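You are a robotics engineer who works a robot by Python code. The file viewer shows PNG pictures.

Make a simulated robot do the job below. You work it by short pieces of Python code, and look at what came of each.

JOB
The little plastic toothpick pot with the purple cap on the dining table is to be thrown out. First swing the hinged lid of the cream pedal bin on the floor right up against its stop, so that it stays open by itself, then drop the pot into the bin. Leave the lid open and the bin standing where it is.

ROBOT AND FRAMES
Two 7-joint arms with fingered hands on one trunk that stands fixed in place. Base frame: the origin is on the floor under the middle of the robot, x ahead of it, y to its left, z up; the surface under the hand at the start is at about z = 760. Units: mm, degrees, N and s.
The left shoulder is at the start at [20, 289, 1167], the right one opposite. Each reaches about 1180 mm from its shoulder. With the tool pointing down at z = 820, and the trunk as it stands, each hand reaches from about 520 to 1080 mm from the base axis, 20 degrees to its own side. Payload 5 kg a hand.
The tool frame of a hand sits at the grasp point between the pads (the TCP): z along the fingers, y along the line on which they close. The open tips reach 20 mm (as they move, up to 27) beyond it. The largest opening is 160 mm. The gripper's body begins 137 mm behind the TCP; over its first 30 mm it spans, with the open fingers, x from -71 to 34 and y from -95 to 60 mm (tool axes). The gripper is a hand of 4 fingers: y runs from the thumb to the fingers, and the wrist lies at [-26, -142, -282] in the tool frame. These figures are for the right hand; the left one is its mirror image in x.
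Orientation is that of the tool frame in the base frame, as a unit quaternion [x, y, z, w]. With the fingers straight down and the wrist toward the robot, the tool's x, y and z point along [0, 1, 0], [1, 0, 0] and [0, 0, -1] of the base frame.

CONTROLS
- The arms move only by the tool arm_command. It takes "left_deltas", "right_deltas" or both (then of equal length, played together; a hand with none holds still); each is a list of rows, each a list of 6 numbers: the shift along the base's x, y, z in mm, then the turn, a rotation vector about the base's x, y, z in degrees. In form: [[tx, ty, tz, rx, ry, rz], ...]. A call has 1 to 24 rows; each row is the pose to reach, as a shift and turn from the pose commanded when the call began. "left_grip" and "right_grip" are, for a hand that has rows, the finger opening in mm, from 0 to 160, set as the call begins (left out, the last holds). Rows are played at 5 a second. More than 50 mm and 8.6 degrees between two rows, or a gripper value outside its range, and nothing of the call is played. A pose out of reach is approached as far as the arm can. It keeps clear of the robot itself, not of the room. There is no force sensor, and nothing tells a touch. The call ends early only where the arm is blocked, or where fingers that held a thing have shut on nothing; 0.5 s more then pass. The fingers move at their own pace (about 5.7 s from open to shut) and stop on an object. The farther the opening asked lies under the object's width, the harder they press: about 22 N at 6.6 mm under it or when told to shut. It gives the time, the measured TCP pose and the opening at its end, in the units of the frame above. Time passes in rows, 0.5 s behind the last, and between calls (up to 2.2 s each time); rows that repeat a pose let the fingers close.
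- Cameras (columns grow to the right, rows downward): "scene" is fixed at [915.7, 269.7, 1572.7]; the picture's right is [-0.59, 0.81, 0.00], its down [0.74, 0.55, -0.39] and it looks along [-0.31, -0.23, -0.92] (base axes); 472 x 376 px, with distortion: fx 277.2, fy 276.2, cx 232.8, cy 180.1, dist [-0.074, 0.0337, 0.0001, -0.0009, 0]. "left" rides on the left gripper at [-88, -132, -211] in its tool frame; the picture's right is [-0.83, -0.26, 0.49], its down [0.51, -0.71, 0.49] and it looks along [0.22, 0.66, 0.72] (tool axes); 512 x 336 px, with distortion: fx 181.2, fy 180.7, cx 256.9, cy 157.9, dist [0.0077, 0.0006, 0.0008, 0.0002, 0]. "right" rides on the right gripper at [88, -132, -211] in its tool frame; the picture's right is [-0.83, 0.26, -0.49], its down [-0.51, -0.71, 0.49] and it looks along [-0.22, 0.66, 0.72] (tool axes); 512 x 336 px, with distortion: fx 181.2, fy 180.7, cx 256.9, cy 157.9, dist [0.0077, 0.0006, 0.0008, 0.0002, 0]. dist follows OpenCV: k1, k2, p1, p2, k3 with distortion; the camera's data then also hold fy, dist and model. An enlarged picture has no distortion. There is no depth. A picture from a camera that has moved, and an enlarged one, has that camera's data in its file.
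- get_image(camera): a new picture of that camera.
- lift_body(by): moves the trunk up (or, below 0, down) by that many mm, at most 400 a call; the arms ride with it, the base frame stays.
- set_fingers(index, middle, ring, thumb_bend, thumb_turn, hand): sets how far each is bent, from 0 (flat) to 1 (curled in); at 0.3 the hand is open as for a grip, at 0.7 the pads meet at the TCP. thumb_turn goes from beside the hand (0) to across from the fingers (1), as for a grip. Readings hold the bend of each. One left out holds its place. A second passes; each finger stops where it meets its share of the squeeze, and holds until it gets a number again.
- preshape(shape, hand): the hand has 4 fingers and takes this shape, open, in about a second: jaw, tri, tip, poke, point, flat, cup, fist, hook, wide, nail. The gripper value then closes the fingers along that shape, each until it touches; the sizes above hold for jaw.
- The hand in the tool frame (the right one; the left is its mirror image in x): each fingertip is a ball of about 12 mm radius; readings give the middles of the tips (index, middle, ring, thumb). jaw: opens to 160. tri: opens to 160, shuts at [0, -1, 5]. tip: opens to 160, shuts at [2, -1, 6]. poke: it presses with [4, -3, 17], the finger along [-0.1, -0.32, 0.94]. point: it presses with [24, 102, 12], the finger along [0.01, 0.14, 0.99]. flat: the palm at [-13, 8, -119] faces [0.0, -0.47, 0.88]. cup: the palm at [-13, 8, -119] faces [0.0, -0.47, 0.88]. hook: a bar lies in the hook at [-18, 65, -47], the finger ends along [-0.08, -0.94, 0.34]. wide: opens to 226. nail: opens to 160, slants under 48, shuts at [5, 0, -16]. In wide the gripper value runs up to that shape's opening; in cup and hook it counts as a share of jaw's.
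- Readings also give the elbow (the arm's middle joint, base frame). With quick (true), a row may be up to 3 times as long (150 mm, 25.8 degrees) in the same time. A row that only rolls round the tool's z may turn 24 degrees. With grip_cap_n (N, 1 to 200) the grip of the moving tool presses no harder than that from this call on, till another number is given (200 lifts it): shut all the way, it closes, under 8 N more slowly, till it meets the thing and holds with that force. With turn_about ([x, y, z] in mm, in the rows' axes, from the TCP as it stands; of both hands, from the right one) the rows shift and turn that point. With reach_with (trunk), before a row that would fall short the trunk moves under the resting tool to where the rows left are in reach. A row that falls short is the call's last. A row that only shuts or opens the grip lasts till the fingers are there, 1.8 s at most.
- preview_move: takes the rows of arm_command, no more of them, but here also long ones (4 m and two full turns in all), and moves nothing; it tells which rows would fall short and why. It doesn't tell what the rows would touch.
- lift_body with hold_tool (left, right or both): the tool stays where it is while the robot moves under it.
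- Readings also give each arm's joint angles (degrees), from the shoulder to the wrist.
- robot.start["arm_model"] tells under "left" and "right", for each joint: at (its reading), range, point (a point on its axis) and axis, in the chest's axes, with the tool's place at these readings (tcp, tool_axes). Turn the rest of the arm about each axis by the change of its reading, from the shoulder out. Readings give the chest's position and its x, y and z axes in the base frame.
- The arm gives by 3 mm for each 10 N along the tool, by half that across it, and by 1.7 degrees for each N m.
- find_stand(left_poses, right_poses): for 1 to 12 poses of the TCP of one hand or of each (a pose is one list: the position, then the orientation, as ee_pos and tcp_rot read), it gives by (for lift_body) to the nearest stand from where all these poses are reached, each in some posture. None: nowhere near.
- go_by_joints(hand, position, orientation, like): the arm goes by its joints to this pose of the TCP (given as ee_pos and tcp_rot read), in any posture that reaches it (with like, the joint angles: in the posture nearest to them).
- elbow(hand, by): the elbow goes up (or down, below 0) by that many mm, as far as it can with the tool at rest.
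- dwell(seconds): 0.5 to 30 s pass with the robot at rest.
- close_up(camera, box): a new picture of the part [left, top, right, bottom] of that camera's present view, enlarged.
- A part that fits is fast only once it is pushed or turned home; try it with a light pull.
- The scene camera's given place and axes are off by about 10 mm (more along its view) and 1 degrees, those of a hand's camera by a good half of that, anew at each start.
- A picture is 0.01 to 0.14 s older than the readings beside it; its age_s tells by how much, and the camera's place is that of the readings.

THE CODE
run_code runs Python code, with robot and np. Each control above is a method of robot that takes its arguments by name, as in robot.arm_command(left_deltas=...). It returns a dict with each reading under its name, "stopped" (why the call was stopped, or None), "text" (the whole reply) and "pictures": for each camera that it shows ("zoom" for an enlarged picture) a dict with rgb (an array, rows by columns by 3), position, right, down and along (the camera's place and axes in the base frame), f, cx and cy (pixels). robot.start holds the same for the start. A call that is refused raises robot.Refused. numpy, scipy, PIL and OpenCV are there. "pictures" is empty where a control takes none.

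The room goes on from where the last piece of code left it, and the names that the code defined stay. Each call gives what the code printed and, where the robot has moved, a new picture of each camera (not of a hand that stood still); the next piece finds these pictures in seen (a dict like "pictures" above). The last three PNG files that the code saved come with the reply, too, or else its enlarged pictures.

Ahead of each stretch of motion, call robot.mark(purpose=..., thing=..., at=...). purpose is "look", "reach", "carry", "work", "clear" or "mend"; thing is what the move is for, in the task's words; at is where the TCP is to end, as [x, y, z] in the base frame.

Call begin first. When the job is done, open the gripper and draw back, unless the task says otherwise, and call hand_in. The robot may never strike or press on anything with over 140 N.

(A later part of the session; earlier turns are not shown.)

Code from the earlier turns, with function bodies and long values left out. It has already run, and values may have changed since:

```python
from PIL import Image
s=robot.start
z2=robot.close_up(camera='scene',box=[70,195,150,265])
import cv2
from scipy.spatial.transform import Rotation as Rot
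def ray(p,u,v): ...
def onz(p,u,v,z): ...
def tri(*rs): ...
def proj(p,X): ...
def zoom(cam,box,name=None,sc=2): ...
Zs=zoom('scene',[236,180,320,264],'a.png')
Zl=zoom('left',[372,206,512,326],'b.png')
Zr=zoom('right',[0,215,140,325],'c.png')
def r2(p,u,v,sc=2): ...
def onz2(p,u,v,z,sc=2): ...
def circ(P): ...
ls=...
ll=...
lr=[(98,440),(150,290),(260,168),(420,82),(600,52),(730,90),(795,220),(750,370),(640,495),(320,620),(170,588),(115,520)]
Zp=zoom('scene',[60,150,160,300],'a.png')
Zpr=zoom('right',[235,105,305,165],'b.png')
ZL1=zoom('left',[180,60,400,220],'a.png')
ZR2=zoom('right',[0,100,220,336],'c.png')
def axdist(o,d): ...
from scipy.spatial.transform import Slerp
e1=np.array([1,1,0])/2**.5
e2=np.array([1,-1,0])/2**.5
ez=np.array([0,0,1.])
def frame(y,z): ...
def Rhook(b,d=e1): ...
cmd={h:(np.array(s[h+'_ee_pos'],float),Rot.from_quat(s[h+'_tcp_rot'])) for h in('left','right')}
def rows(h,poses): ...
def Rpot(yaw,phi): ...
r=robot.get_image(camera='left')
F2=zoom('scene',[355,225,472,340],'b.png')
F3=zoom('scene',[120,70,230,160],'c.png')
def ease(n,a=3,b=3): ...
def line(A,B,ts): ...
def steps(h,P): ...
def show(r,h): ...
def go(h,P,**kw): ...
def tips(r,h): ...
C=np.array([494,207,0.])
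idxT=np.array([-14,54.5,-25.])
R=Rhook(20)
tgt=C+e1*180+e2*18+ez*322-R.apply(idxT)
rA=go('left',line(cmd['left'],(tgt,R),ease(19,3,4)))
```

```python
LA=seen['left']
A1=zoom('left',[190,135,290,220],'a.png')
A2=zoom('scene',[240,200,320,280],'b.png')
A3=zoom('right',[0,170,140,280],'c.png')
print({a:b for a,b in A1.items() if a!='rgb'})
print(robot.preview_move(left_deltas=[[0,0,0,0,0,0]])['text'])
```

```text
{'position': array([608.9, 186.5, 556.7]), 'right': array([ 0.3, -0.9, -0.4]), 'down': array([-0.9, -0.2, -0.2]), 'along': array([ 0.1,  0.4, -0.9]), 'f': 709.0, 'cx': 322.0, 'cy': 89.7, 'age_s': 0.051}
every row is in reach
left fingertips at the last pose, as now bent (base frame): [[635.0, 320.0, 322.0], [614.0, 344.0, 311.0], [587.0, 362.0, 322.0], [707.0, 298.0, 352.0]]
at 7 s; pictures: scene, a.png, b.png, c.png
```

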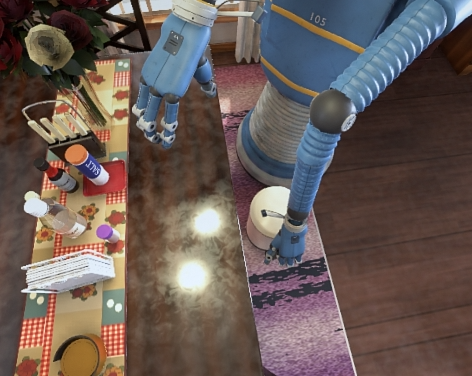

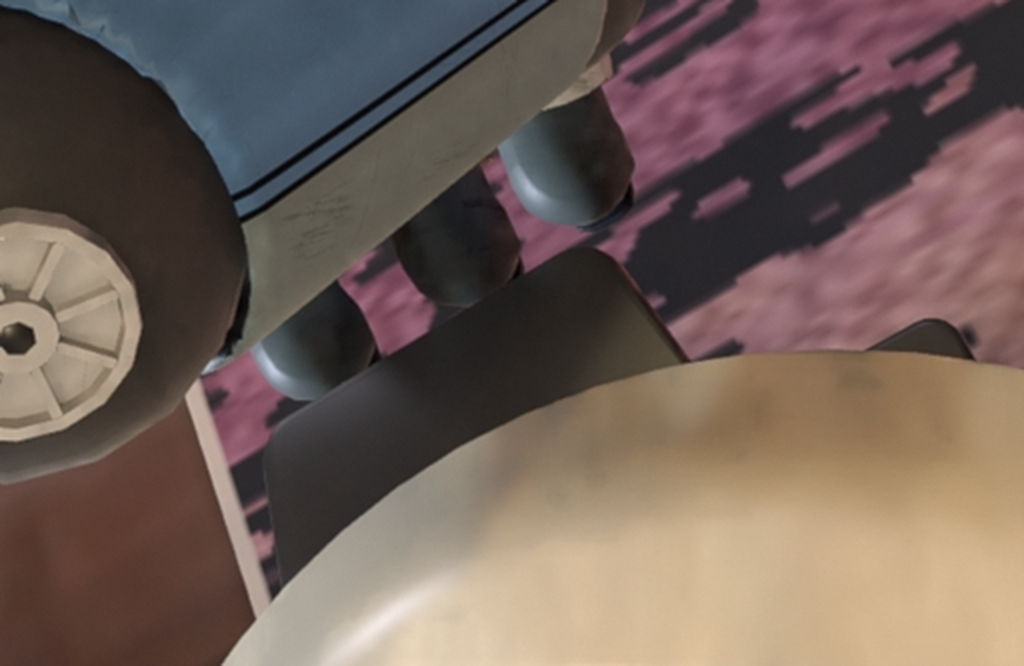

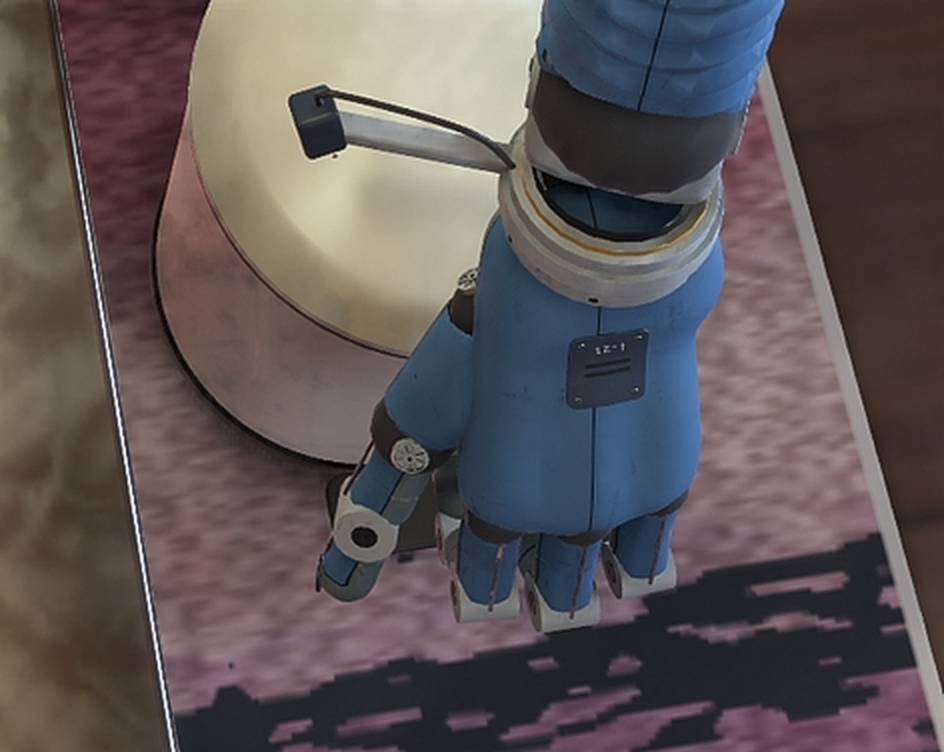

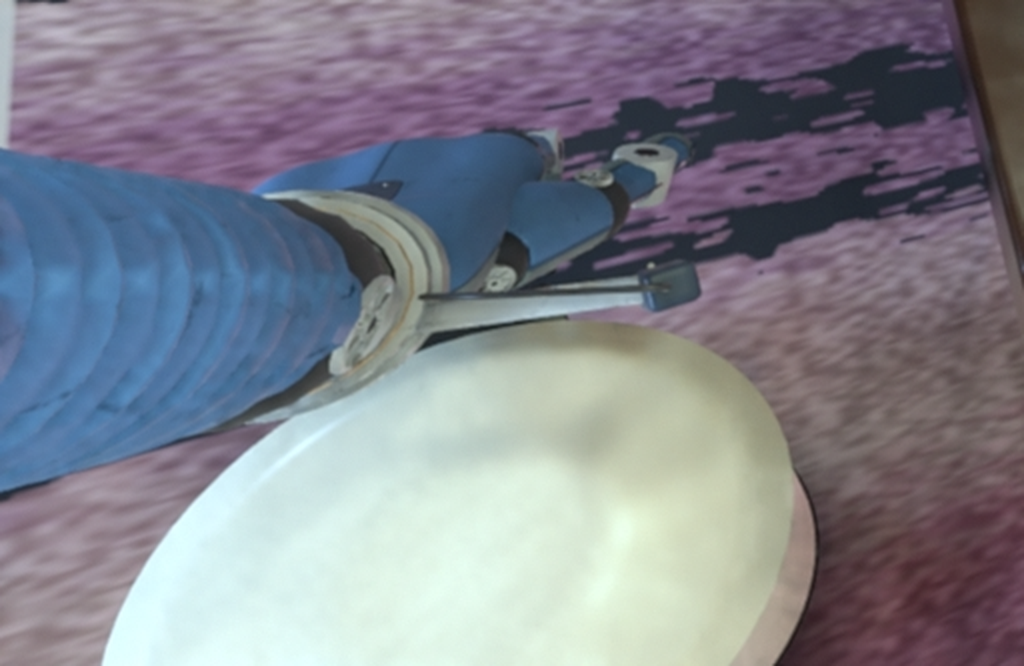

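```python
from scipy.optimize import least_squares
A4=zoom('left',[170,170,460,336],'a.png')
def corr(p,c):
    M=np.c_[p['right'],p['down'],p['along']];M2=M@Rot.from_rotvec(c[3:],degrees=True).as_matrix()
    q=dict(p);q['position']=np.array(p['position'])+M@c[:3];q['right'],q['down'],q['along']=M2.T;return q
CI={'s':0,'l':1,'r':2}
obs=[] # name, cam, pic, u, v
for n,a,b,c,d in [('outT',(459,567),(301,123),(553,14),(603,238)),('outO',(589,548),(285,235),(383,54),(260,436))]:
    obs+=[(n,'s',Zs,*a),(n,'l',Zl,*b),(n,'r',Zr,*c),(n,'l',A1,*d)]
obs+=[('hT','s',Zs,349,68),('hT','r',Zr,607,514),('hO','s',Zs,476,50),('hO','r',Zr,411,608),
('p1','s',Zs,359,713),('p1','l',Zl,229,176),('p1','l',A1,941,310),('p2','s',Zs,513,690),('p2','l',Zl,208,283),
('cap','s',Zp,445,403),('cap','r',Zpr,507,317),('hc1','s',Zp,491,533),('hc1','r',Zpr,331,292),('hc2','s',Zp,498,631),('hc2','r',Zpr,252,172),
('foot','l',ZL1,628,561),('foot','r',ZR2,381,165)]
TA=tips(rA,'left');TR=np.array([642,-79.7,1001.5])+Rot.from_quat([0.708,0.707,0.001,0.002]).apply(np.array(s['right_fingertips']))
TR0=tips(s,'right')
known=[(TA[0],'l',A1,567,163),(TA[1],'l',A1,460,247),(TA[2],'l',A1,314,343),(TA[3],'s',A2,349,574),(TA[3],'r',A3,668,152),
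(np.array([691,517,975.]),'s',F2,388,363),(np.array([714,452,1016.]),'s',F2,240,283),(TR[0],'s',F3,410,620),(TR[3],'s',F3,770,200),(TR0[0],'r',Zpr,468,548),(TR0[3],'r',ZR2,722,490)]
la=[(700,362),(850,351),(1000,364),(540,408),(400,487),(280,590)]
rims=[('s',Zs,ls),('l',Zl,ll),('r',Zr,lr)]
names=sorted({o[0] for o in obs})
X0=[tri(*[r2(o[2],o[3],o[4]) for o in obs if o[0]==n])[0] for n in names]
def res(x):
    c=x[:18].reshape(3,6);cx,cy,cz,rr=x[18:22];P=dict(zip(names,x[22:].reshape(-1,3)))
    out=list(c[0]/[7,7,14,.7,.7,.7])+list(c[1]/[4,4,6,.4,.4,.4])+list(c[2]/[4,4,6,.4,.4,.4])
    for X,cam,p,u,v in [(P[o[0]],)+o[1:] for o in obs]+known:
        o,d=r2(corr(p,c[CI[cam]]),u,v);out+=list(np.cross(X-o,d)/(0.8+0.0012*np.linalg.norm(X-o)))
    for cam,p,L in rims:
        q=corr(p,c[CI[cam]])
        out+=[(np.linalg.norm(onz2(q,u,v,cz)[:2]-[cx,cy])-rr)/3 for u,v in L]
    out+=[(P['foot'][2]-5)/6,(P['hc1'][2]-764)/5,(P['hc2'][2]-764)/5]
    return np.array(out)
sol=least_squares(res,np.r_[np.zeros(18),494,207,350,126,np.ravel(X0)],loss='soft_l1')
cal=sol.x[:18].reshape(3,6);np.set_printoptions(precision=2)
print(cal,sol.x[18:22],sol.cost);PP=dict(zip(names,sol.x[22:].reshape(-1,3)))
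C=np.r_[sol.x[18:20],0]
loc=lambda X:np.array([(X-C)@e1,(X-C)@e2,X[2]])
for n in names:print(n,PP[n],loc(PP[n]))
print([loc(t) for t in TA])
print(np.linalg.norm(sol.fun[18:18+3*(len(obs)+len(known))].reshape(-1,3),axis=1))
print('base',circ([onz2(corr(Zs,cal[0]),u,v,10) for u,v in [(197,350),(184,420),(200,510),(250,578),(330,618),(480,603),(530,565)]]))
print('raw left only',tri(r2(Zl,301,123),r2(A1,603,238)),tri(r2(Zl,285,235),r2(A1,260,436)))
```

```text
[[-13.2   -3.17   8.22   0.67   0.65  -0.06]
 [ -7.16   0.91   0.9    0.31   0.14  -0.23]
 [  1.54  -6.19  -6.03   0.04  -0.29   0.01]] [495.42 211.47 366.34 124.62] 11.947920500669431
cap [ 985.57 -115.43  835.01] [115.44 577.75 835.01]
foot [1011.99  492.9     2.37] [564.28 166.27   2.37]
hO [387.16 149.91 369.77] [-120.08  -33.02  369.77]
hT [436.38 102.68 373.25] [-118.67   35.18  373.25]
hc1 [1029.17  -74.44  765.93] [175.25 579.59 765.93]
hc2 [1064.23  -32.58  763.15] [229.65 574.78 763.15]
outO [573.01 337.15 361.06] [143.74 -34.   361.06]
outT [620.26 289.69 359.21] [143.58  32.97 359.21]
p1 [650.9  300.74  52.42] [173.07  46.82  52.42]
p2 [586.6  364.9   55.57] [172.97 -44.01  55.57]
[array([175.08,  22.2 , 321.08]), array([177.9 ,  -9.45, 310.28]), array([170.38, -42.2 , 320.58]), array([210.61,  88.49, 351.13])]
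[0.53 0.43 0.4  0.33 0.4  0.38 0.37 0.08 0.25 0.19 0.29 0.22 1.44 0.59
 0.47 0.18 0.14 0.42 0.34 0.17 0.22 0.38 0.36 0.57 0.71 0.25 0.84 0.76
 0.37 0.87 0.16 1.2  0.6  0.34 0.4  0.23]
base (array([489.45, 209.48]), np.float64(126.2), np.float64(1.0))
raw left only (array([619.75, 286.83, 348.88]), [2.7662809600305014, 2.76628096003028]) (array([570.57, 335.33, 352.62]), [2.9424012386027028, 2.942401238602734])
at 7 s; pictures: a.png
```

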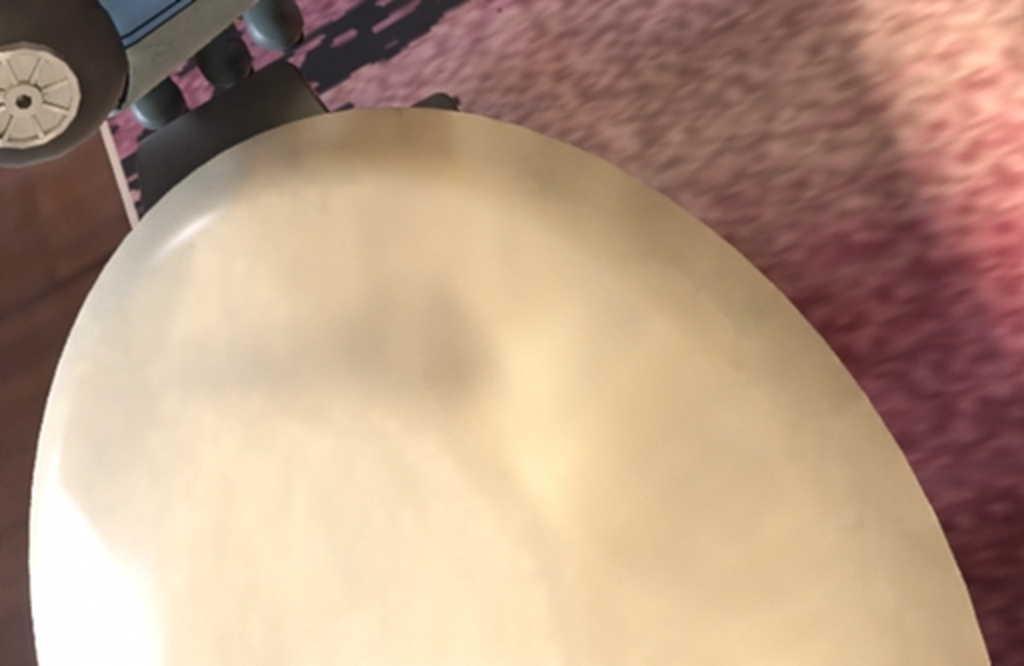

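```python
R=Rhook(20)
off=cmd['left'][0]-TA[0]   # commanded TCP minus measured index tip
def W(a,z,b=19): return C+e1*a+e2*b+ez*z
he,hz=-122,367
def arc(th,rad,n=-23):
    t=np.radians(th);return (he+rad*np.cos(t)-n*np.sin(t),hz+rad*np.sin(t)+n*np.cos(t))
pts=[(167,323),(155,326),(144,329),(137.5,333),(136.5,341),(136.5,351),(136.5,364),(136.5,380),(136,397),arc(15.5,257),arc(20,255),arc(24,254),arc(27,254)]
print(np.array(pts))
P=[(W(*p)+off,R) for p in pts]
robot.mark(purpose='work',thing='hinged lid of the cream pedal bin',at=[float(x) for x in P[-1][0]])
rB=go('left',P)
print([loc(t) for t in tips(rB,'left')])
B1=zoom('left',[170,120,330,260],'a.png')
B2=zoom('scene',[230,175,330,275],'b.png')
B3=zoom('right',[0,205,150,330],'c.png')
```

```text
[[167.   323.  ]
 [155.   326.  ]
 [144.   329.  ]
 [137.5  333.  ]
 [136.5  341.  ]
 [136.5  351.  ]
 [136.5  364.  ]
 [136.5  380.  ]
 [136.   397.  ]
 [131.8  413.52]
 [125.49 432.6 ]
 [119.4  449.3 ]
 [114.76 461.82]]
steps 13 (np.float64(20.101947460440346), np.float64(1.9878466759146975e-16)) aim [536.93 248.8  457.89]
stopped None t 10.0
  ee_pos [537.8, 248.1, 456.5]
  tcp_rot [0.376, 0.91, -0.16, -0.065]
  finger_gap 39.9
  fingertips [[-14.4, 54.2, -26.6], [17.6, 60.5, -16.3], [50.4, 50.0, -23.3], [-80.2, 77.1, -66.2]]
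  bend [0.59, 0.52, 0.58, 0.34, 0.13]
  joint angles [96.0, -14.5, -6.9, 97.2, 34.2, 12.1, 25.3]
  elbow [454.1, 182.2, 1177.4]
[array([115.92,  18.33, 463.1 ]), array([118.27, -13.65, 451.2 ]), array([110.71, -46.46, 461.29]), array([151.07,  83.99, 492.67])]
at 10 s; pictures: scene, left, a.png, b.png, c.png
```

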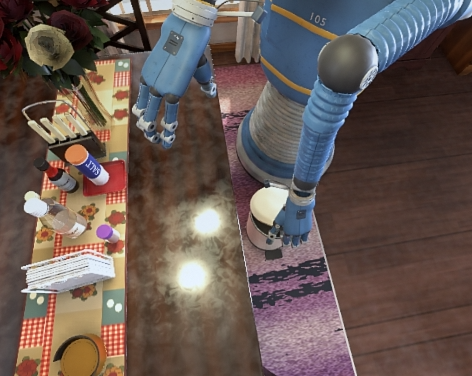

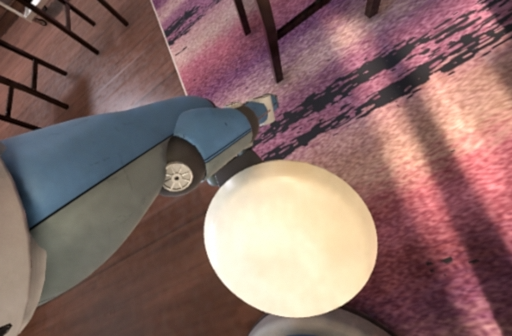

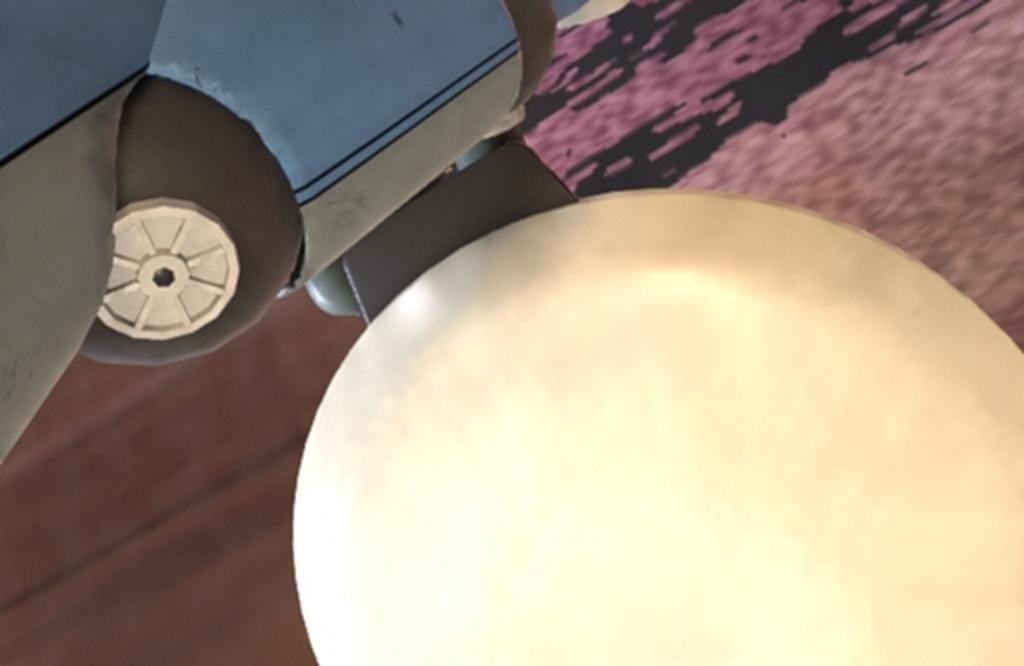

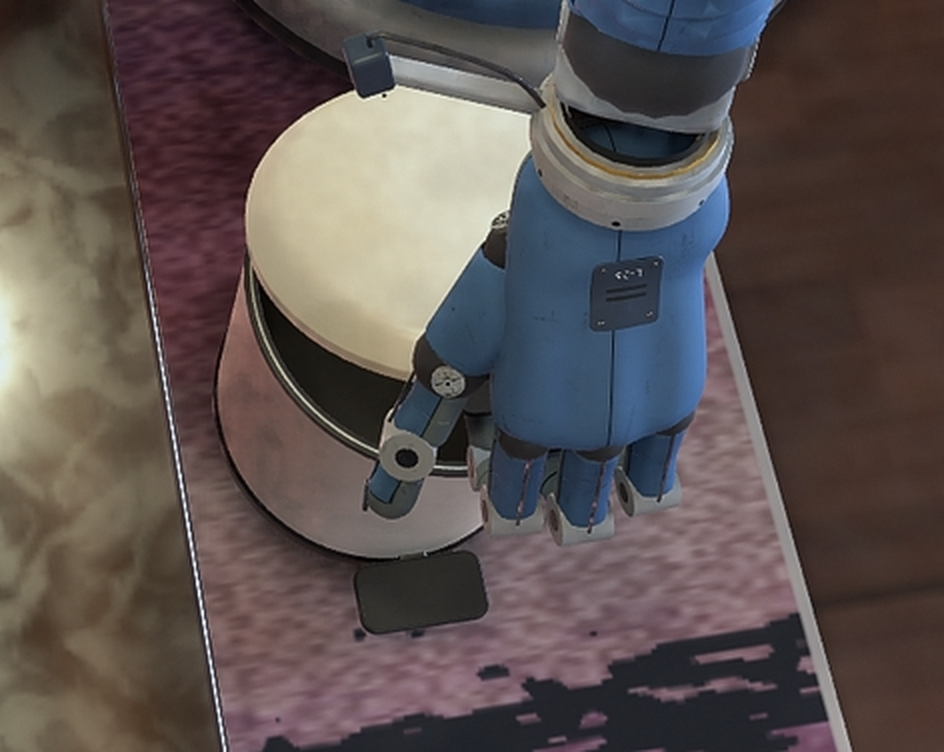

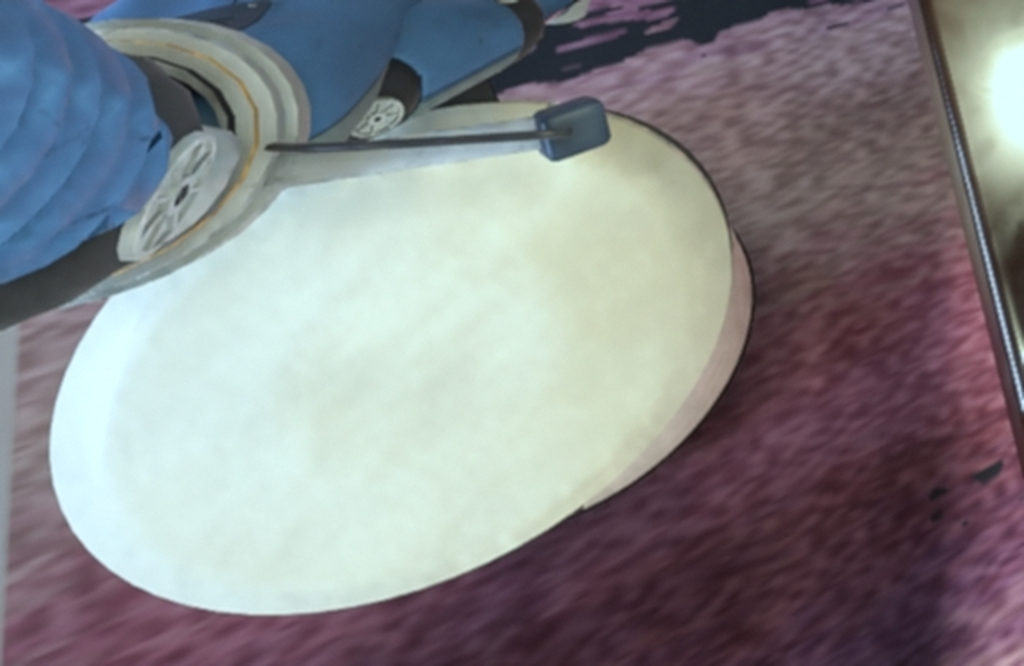

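```python
def one2(p,u,v,b):
    o,d=r2(p,u,v);return o+d*(b-(o-C)@e2)/(d@e2)
t=loc(one2(corr(B1,cal[1]),520,136,33));print(t,np.hypot(t[0]-he,t[2]-hz),np.degrees(np.arctan2(t[2]-hz,t[0]-he)))
print('closed',loc(one2(corr(A1,cal[1]),603,238,33)))
print('pedal',onz2(corr(B2,cal[0]),362,635,53),PP['p1'])
for z in (350,360,370):print(z,circ([onz2(corr(B2,cal[0]),u,v,z) for u,v in [(245,270),(254,335),(285,397),(330,440),(375,463),(450,475)]]))
P=[(W(*arc(a,251,-21))+off,R) for a in range(30,126,5)]
print(robot.preview_move(left_deltas=rows('left',P))['text'])
```

```text
[113.32  33.   480.77] 261.3807934376778 25.802943833055867
closed [143.71  33.   358.28]
pedal [651.57 297.72  53.  ] [650.9  300.74  52.42]
350 (array([505.56, 209.93]), np.float64(115.2), np.float64(0.34))
360 (array([508.95, 210.3 ]), np.float64(114.3), np.float64(0.34))
370 (array([512.35, 210.68]), np.float64(113.3), np.float64(0.33))
every row is in reach
left fingertips at the last pose, as now bent (base frame): [[333.0, 23.0, 586.0], [312.0, 47.0, 575.0], [285.0, 65.0, 586.0], [405.0, 1.0, 616.0]]
at 10 s; pictures: scene
```

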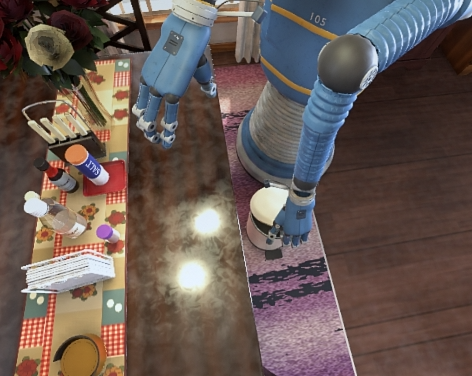

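```python
he,hz=-125,357
def pol(th,rad):
    t=np.radians(th-3.3);return (he+rad*np.cos(t),hz+rad*np.sin(t))
ths=[29.5,33.5,39,45,51,57,63,69,75,80,84.5,88,90.5]
rads=[260,257,255,254]+[253]*9
P=[(W(*pol(a,b))+off,R) for a,b in zip(ths,rads)]
robot.mark(purpose='work',thing='hinged lid of the cream pedal bin',at=[float(x) for x in P[-1][0]])
rC=go('left',P)
print([loc(t) for t in tips(rC,'left')])
C1=zoom('left',[170,120,370,300],'a.png')
C2=zoom('scene',[225,145,345,275],'b.png')
C3=zoom('right',[0,205,150,336],'c.png')
```

```text
steps 13 (np.float64(26.65771321763877), np.float64(0.0)) aim [376.13  88.01 605.77]
stopped None t 13.3
  ee_pos [378.4, 87.1, 604.5]
  tcp_rot [0.377, 0.91, -0.158, -0.066]
  finger_gap 39.7
  fingertips [[-14.0, 52.8, -26.0], [17.6, 60.5, -16.3], [49.5, 50.8, -25.1], [-80.2, 77.1, -66.2]]
  bend [0.59, 0.52, 0.58, 0.34, 0.13]
  joint angles [111.1, -10.2, 27.3, 125.3, 64.3, 42.5, 3.3]
  elbow [439.5, 194.4, 1295.1]
[array([-112.21,   19.22,  611.14]), array([-108.23,  -12.39,  599.44]), array([-114.38,  -44.28,  611.03]), array([-75.79,  85.46, 640.72])]
at 13 s; pictures: scene, left, a.png, b.png, c.png
```

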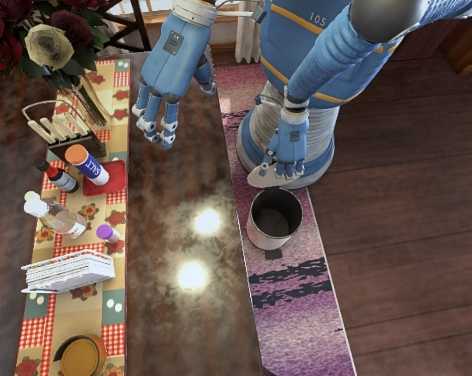

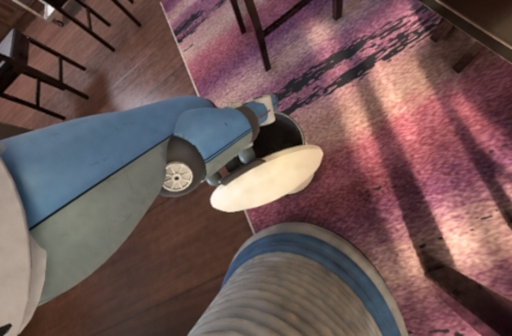

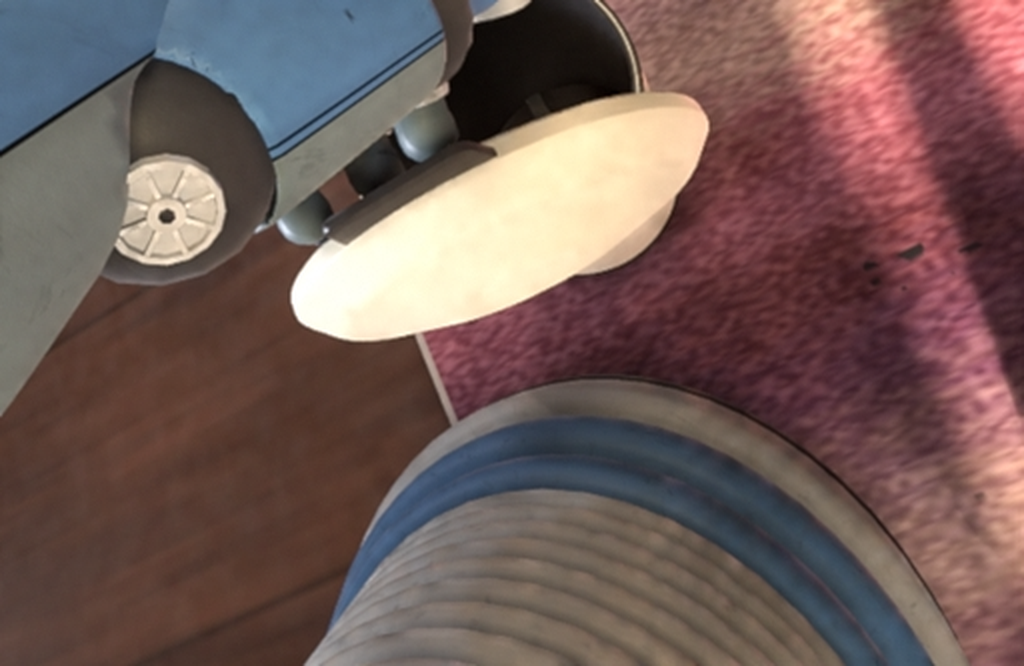

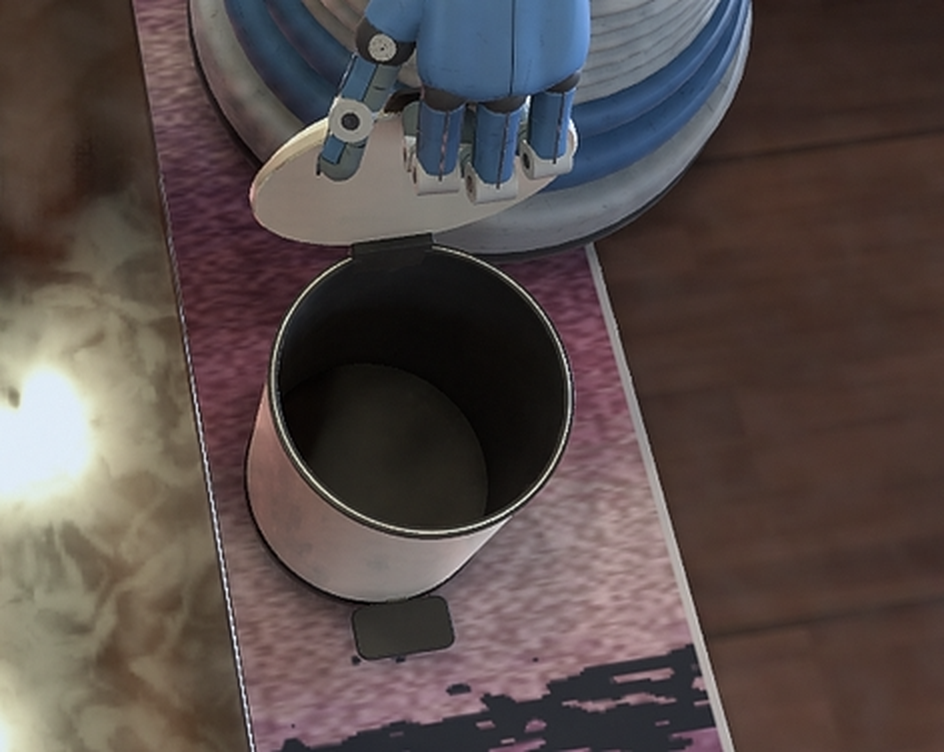

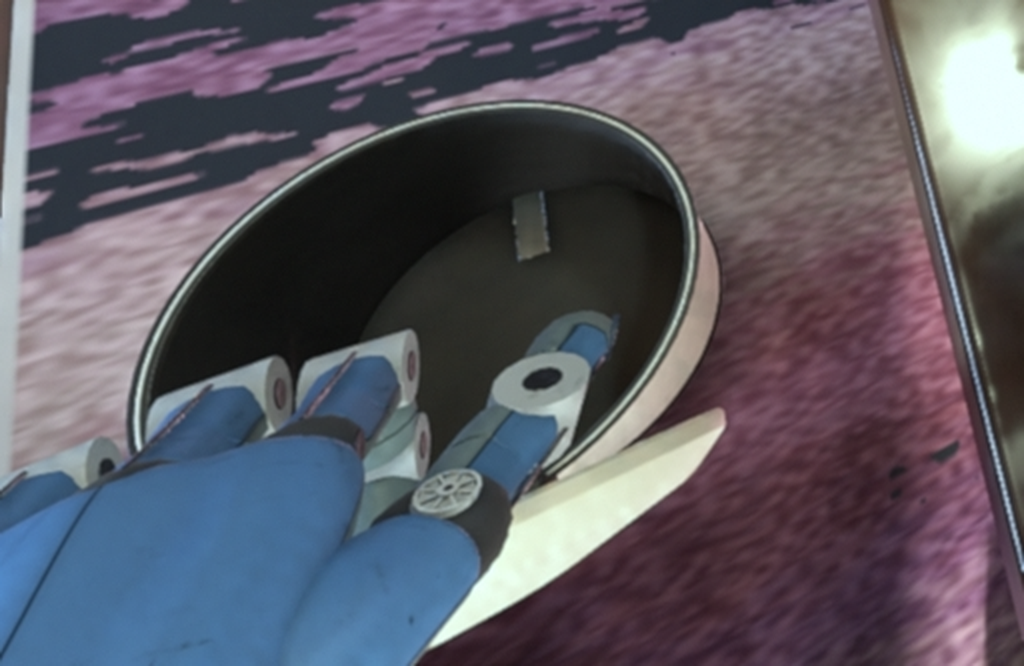

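```python
def shift(a,b,box):
    l,t,r_,bo=box
    A=cv2.cvtColor(a['rgb'],cv2.COLOR_RGB2GRAY).astype(np.float32);B=cv2.cvtColor(b['rgb'],cv2.COLOR_RGB2GRAY).astype(np.float32)
    m=10;k=4
    T=cv2.resize(A[t:bo,l:r_],None,fx=k,fy=k,interpolation=cv2.INTER_CUBIC);I=cv2.resize(B[t-m:bo+m,l-m:r_+m],None,fx=k,fy=k,interpolation=cv2.INTER_CUBIC)
    _,mx,_,lo=cv2.minMaxLoc(cv2.matchTemplate(I,T,cv2.TM_CCOEFF_NORMED));return lo[0]/k-m,lo[1]/k-m,round(mx,2)
P=[(W(*pol(a,252))+off,R) for a in (92,94,96,97.5)]
robot.mark(purpose='work',thing='hinged lid of the cream pedal bin',at=[float(x) for x in P[-1][0]])
rD=go('left',P)
print([loc(t) for t in tips(rD,'left')])
D1=zoom('left',[170,120,370,300],'a.png')
D2=zoom('scene',[225,145,345,275],'b.png')
D3=zoom('right',[0,205,150,336],'c.png')
print('rim',shift(C2,D2,(165,245,240,275)),'pedal',shift(C2,D2,(172,295,232,326)))
```

```text
steps 4 (np.float64(8.79601284439091), np.float64(0.0)) aim [354.34  66.22 604.4 ]
stopped None t 14.5
  ee_pos [356.4, 66.1, 605.6]
  tcp_rot [0.378, 0.911, -0.155, -0.065]
  finger_gap 39.7
  fingertips [[-13.6, 53.5, -26.2], [17.8, 60.8, -15.6], [50.3, 51.1, -24.3], [-80.2, 77.1, -66.2]]
  bend [0.59, 0.51, 0.57, 0.34, 0.13]
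  joint angles [109.4, -11.1, 30.6, 125.9, 65.4, 46.7, 4.6]
  elbow [441.3, 186.5, 1281.3]
[array([-141.95,   18.19,  612.59]), array([-138.53,  -13.23,  600.2 ]), array([-144.75,  -45.72,  611.67]), array([-106.53,   84.87,  642.43])]
rim (1.75, -4.25, 0.98) pedal (3.5, -1.25, 0.95)
at 15 s; pictures: scene, left, a.png, b.png, c.png
```

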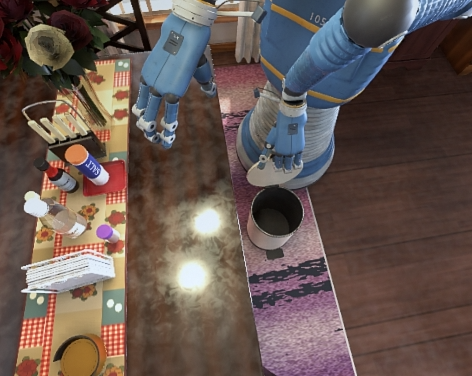

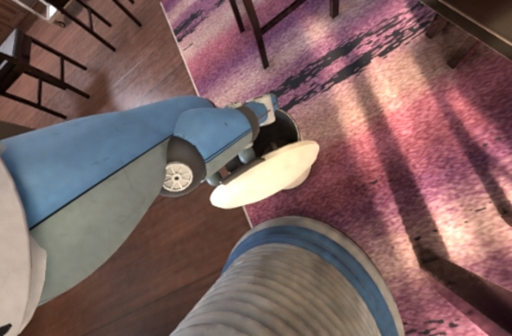

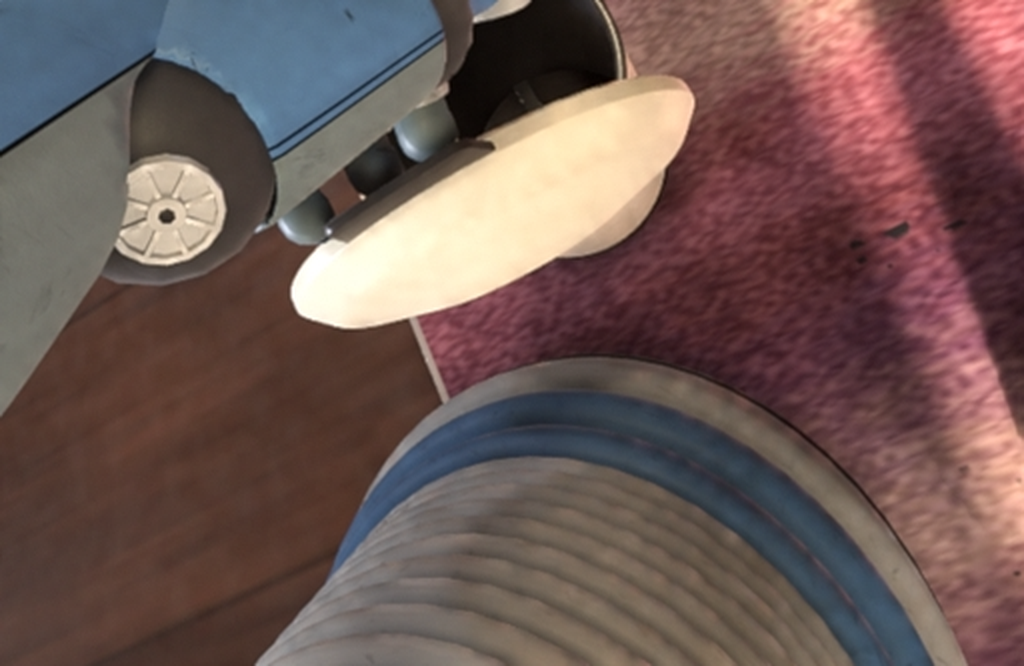

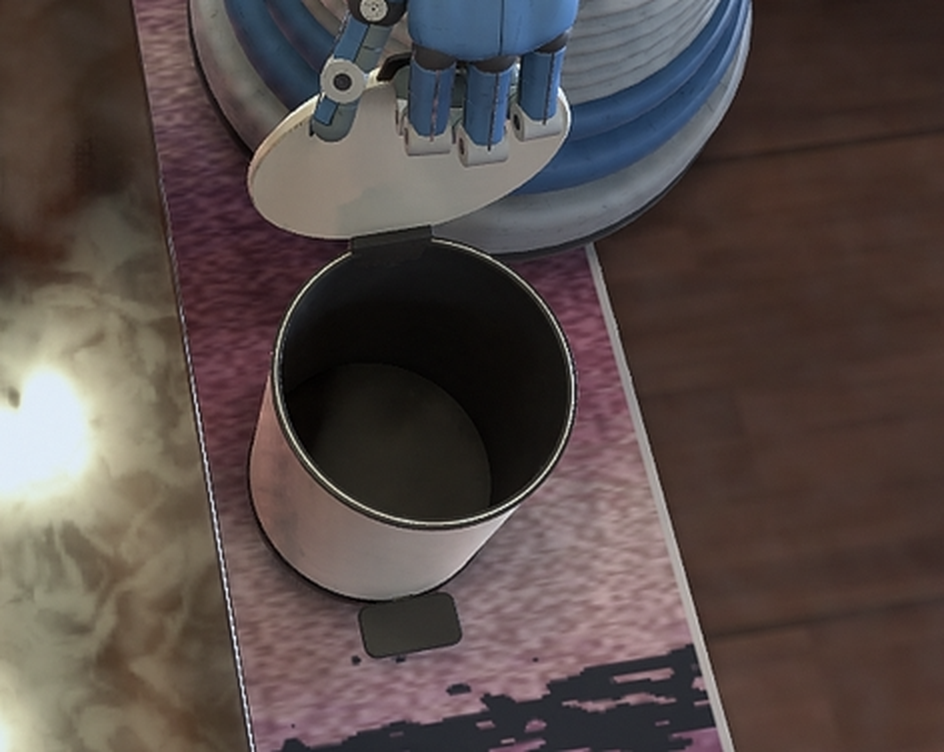

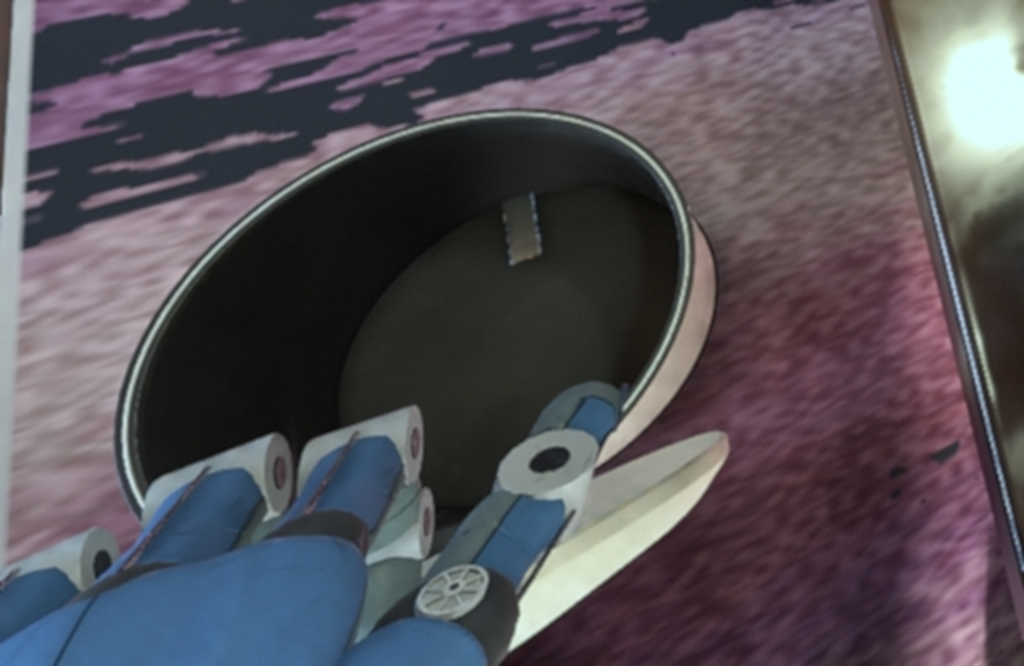

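```python
p0=cmd['left'][0]
P=[(p0+e1*a,R) for a in (2,4.5,7,9,11,13,15.5,20,28,40,55)]
robot.mark(purpose='clear',thing='hinged lid of the cream pedal bin',at=[float(x) for x in P[-1][0]])
rE=go('left',P)
print([loc(t) for t in tips(rE,'left')])
E1=zoom('left',[170,120,370,300],'a.png')
E2=zoom('scene',[225,145,345,275],'b.png')
E3=zoom('right',[0,205,150,336],'c.png')
print('rim',shift(C2,E2,(165,245,240,275)),'pedal',shift(C2,E2,(172,295,232,326)))
```

```text
steps 11 (np.float64(14.99999999999998), np.float64(0.0)) aim [393.24 105.11 604.4 ]
stopped None t 17.5
  ee_pos [394.2, 105.5, 603.0]
  tcp_rot [0.377, 0.91, -0.161, -0.067]
  finger_gap 39.7
  fingertips [[-13.6, 53.5, -26.2], [18.5, 59.1, -16.0], [50.5, 51.2, -25.7], [-80.2, 77.1, -66.2]]
  bend [0.59, 0.52, 0.57, 0.34, 0.13]
  joint angles [110.7, -6.5, 26.0, 124.5, 63.2, 42.1, 0.0]
  elbow [446.8, 221.0, 1296.0]
[array([-87.26,  16.98, 609.23]), array([-85.5 , -15.13, 597.75]), array([-89.58, -47.12, 609.59]), array([-51.38,  83.6 , 638.66])]
rim (2.25, -0.5, 0.98) pedal (3.75, -0.75, 0.95)
at 17 s; pictures: scene, left, a.png, b.png, c.png
```

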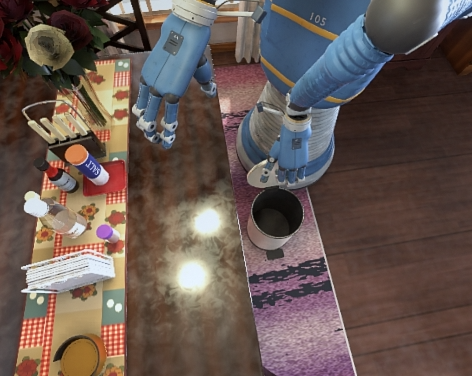

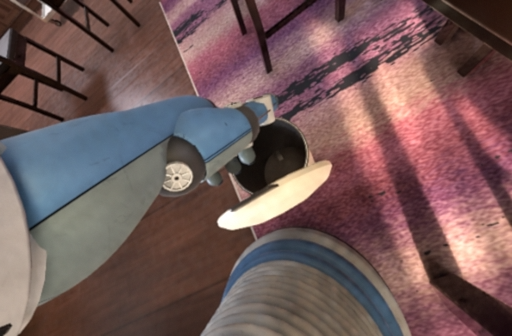

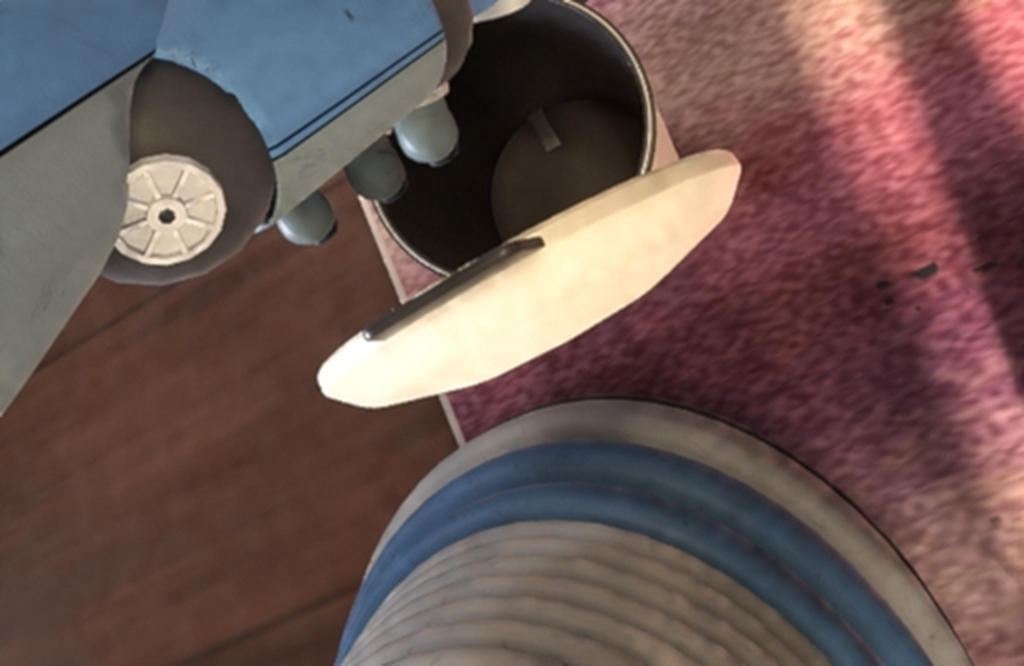

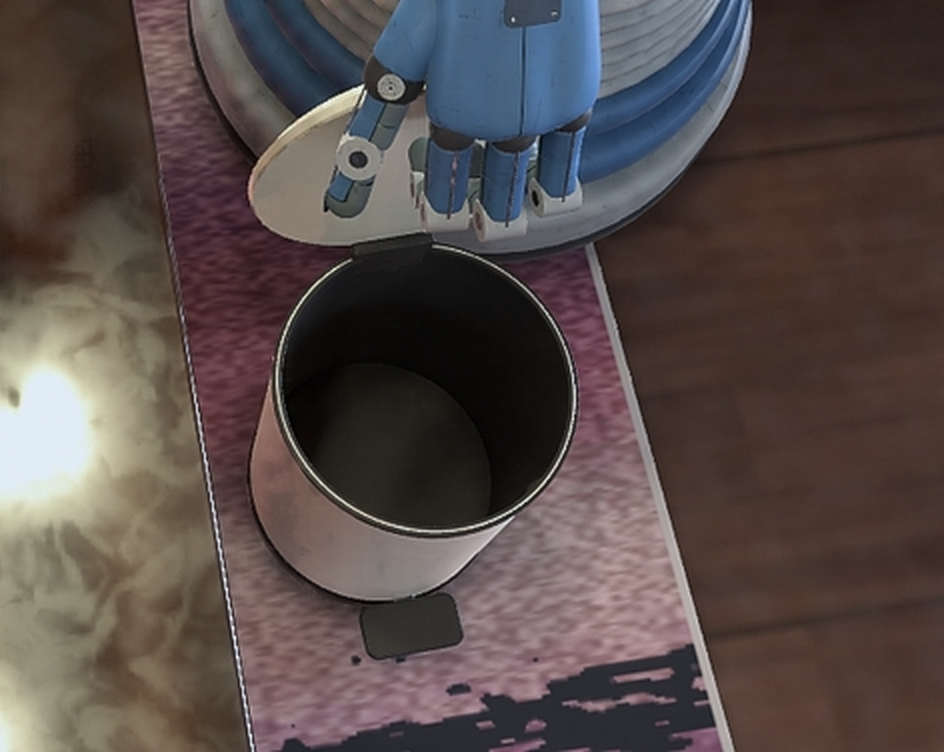

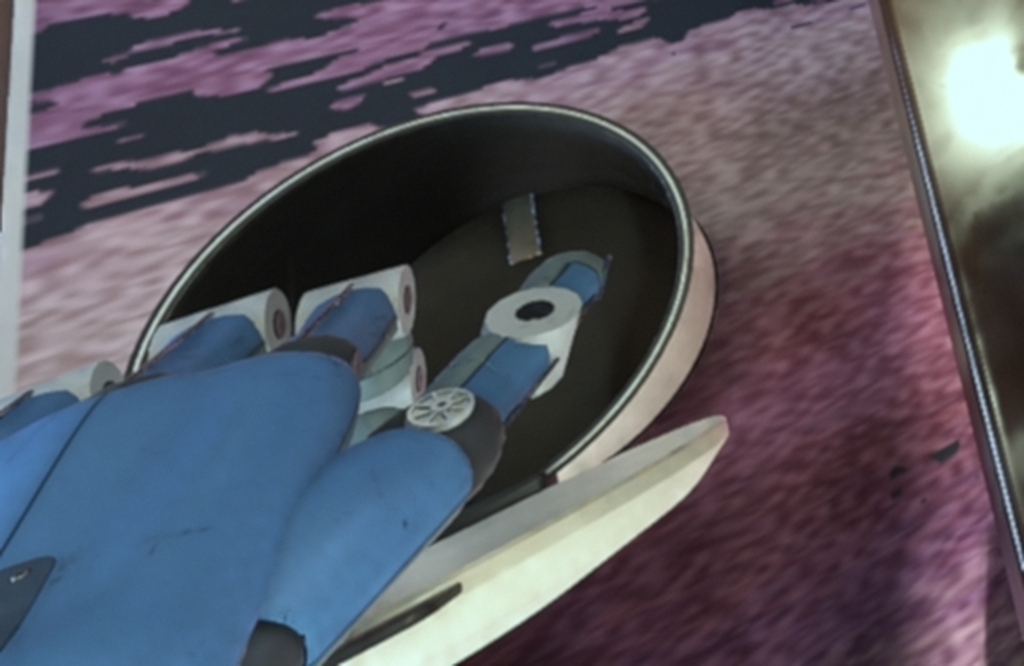

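```python
for n,p in (('C',C2),('D',D2),('E',E2)):
    print(n,'lidedge',shift(D2,p,(130,52,156,84)),'hinge',shift(D2,p,(165,110,225,132)))
# lid's side extreme seen by right camera and left camera
for n,pr,uvr,pl,uvl in (('C',C3,(722,410),C1,(694,98)),('D',D3,(724,434),D1,(680,79)),('E',E3,(723,419),E1,(730,152))):
    print(n,loc(one2(corr(pr,cal[2]),*uvr,123)),loc(one2(corr(pl,cal[1]),*uvl,124)))
for n,pl,uv in (('C',C1,(495,151)),('D',D1,(492,144)),('E',E1,(542,241))):
    print(n,loc(onz2(corr(pl,cal[1]),*uv,600)))
print(loc(tri(r2(corr(E1,cal[1]),542,241),r2(corr(E3,cal[2]),460,588))[0]))
im=np.hstack([p['rgb'][20:150,110:300] for p in (C2,D2,E2)])
Image.fromarray(im).resize((im.shape[1]*3,im.shape[0]*3),Image.LANCZOS).save('a.png')
```

```text
C lidedge (3.25, 10.0, 0.72) hinge (-0.75, 3.25, 0.96)
D lidedge (0.0, 0.0, 1.0) hinge (0.0, 0.0, 1.0)
E lidedge (1.0, 5.0, 0.92) hinge (0.75, 3.0, 0.98)
C [-122.59  123.    419.21] [-120.99  124.    491.12]
D [-135.31  123.    441.44] [-130.39  124.    479.07]
E [-127.73  123.    427.2 ] [-128.84  124.    483.35]
C [-130.41   37.61  600.  ]
D [-154.13   37.54  600.  ]
E [-146.45   37.76  600.  ]
[-144.35   37.48  589.91]
at 17 s; pictures: a.png
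```

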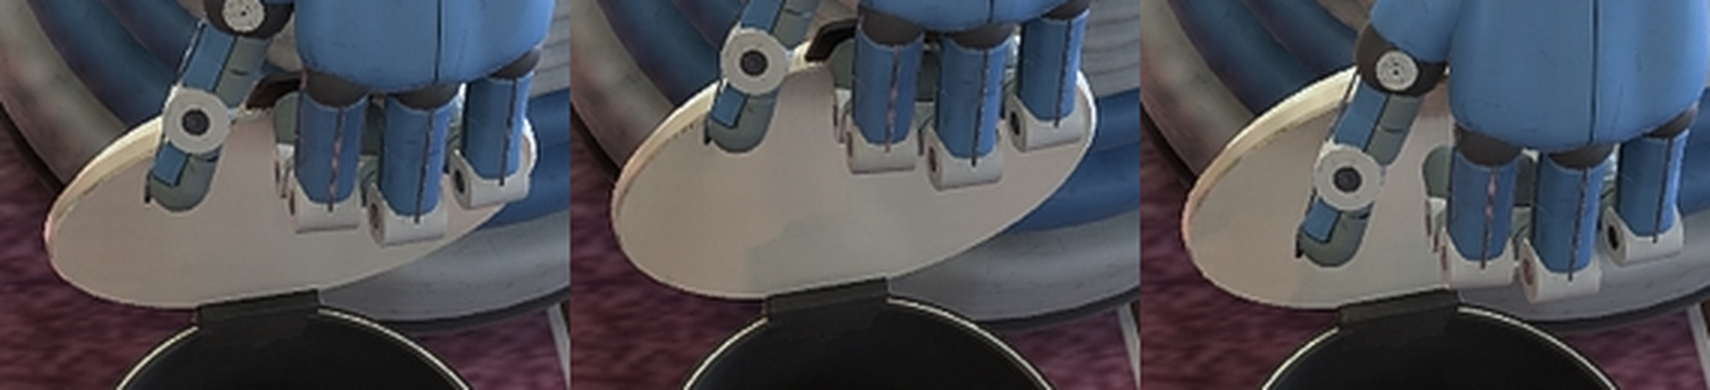

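```python
Zpc=corr(Zp,cal[0]);Zprc=corr(Zpr,cal[2]);z2c=corr(z2['pictures']['zoom'],cal[0])
print('cap',circ([onz(z2c,u,v,835) for u,v in [(163,198),(175,170),(210,154),(235,166),(243,190),(228,219),(195,232),(172,220)]]))
print('base',circ([onz(z2c,u,v,762) for u,v in [(278,193),(290,208),(291,225),(280,245),(255,255),(237,250)]]))
vb=circ([onz2(Zpc,u,v,764) for u,v in [(335,328),(358,352),(362,380),(345,415),(315,435),(285,439)]]);print('vin base',vb)
for z in (950,975,1000): print('vincap',onz2(Zpc,83,283,z))
print('salt',circ([onz2(Zpc,u,v,766) for u,v in [(455,100),(473,130),(462,162),(430,177),(400,168)]]))
for z in (880,900,920):print('salt top',onz2(Zpc,300,15,z),'holder top',onz2(Zpc,360,494,z),onz2(Zpc,20,592,z))
print('tray',[onz2(Zpc,u,v,775) for u,v in [(557,198),(345,232),(552,48)]])
F3c=corr(F3,cal[0]);pr=np.array([642,-79.7,1001.5]);Rr=Rot.from_quat([0.708,0.707,0.001,0.002])
for n,uv,x in [('MCP',(494,261),28),('PIP',(467,475),27),('DIP',(452,579),25),('tIP',(793,172),16),('tMCP',(777,92),22)]:
    o,d=r2(F3c,*uv);o=Rr.inv().apply(o-pr);d=Rr.inv().apply(d);print(n,o+d*(x-o[0])/d[0])
E2c=corr(E2,cal[0])
for z in (350,357):print('mouth',circ([onz2(E2c,u,v,z) for u,v in [(277,380),(300,295),(480,258),(555,325),(576,400),(540,490),(440,533),(345,505),(295,450)]]))
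show(rE,'right')
```

```text
cap (array([ 985.9, -116.3]), np.float64(19.9), np.float64(0.35))
base (array([ 985.99, -116.  ]), np.float64(18.0), np.float64(0.23))
vin base (array([1033.39, -230.08]), np.float64(34.8), np.float64(0.45))
vincap [1036.55 -238.33  950.  ]
vincap [1031.77 -218.3   975.  ]
vincap [1026.99 -198.27 1000.  ]
salt (array([ 876.21, -286.92]), np.float64(27.7), np.float64(0.94))
salt top [ 873.7  -328.08  880.  ] holder top [1038.33  -93.45  880.  ] [1166.68 -189.74  880.  ]
salt top [ 875.01 -311.07  900.  ] holder top [1034.84  -83.28  900.  ] [1159.45 -176.77  900.  ]
salt top [ 876.32 -294.07  920.  ] holder top [1031.35  -73.12  920.  ] [1152.22 -163.79  920.  ]
tray [array([ 859.2 , -186.67,  775.  ]), array([ 953.3 , -275.95,  775.  ]), array([ 785.1 , -265.33,  775.  ])]
MCP [  28.     41.25 -115.45]
PIP [ 27.    67.37 -53.19]
DIP [ 25.    81.44 -17.03]
tIP [ 16.   -87.53 -24.14]
tMCP [ 22.   -76.18 -70.62]
mouth (array([490.63, 213.27]), np.float64(121.0), np.float64(1.09))
mouth (array([493.1 , 213.52]), np.float64(120.3), np.float64(1.09))
stopped None t 17.5
  ee_pos [643.2, -79.6, 1001.1]
  tcp_rot [0.708, 0.707, 0.001, 0.002]
  finger_gap 159.8
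  fingertips [[11.3, 90.5, 4.9], [-19.2, 92.0, 6.0], [-47.7, 92.3, -0.3], [0.6, -93.4, 3.3]]
  bend [0.3, 0.3, 0.3, 0.3, 0.97]
  joint angles [161.0, -21.9, 8.5, 114.6, 37.0, -8.4, -13.5]
  elbow [187.6, -122.4, 1546.5]
at 17 s; pictures: none, as the robot has not moved
```

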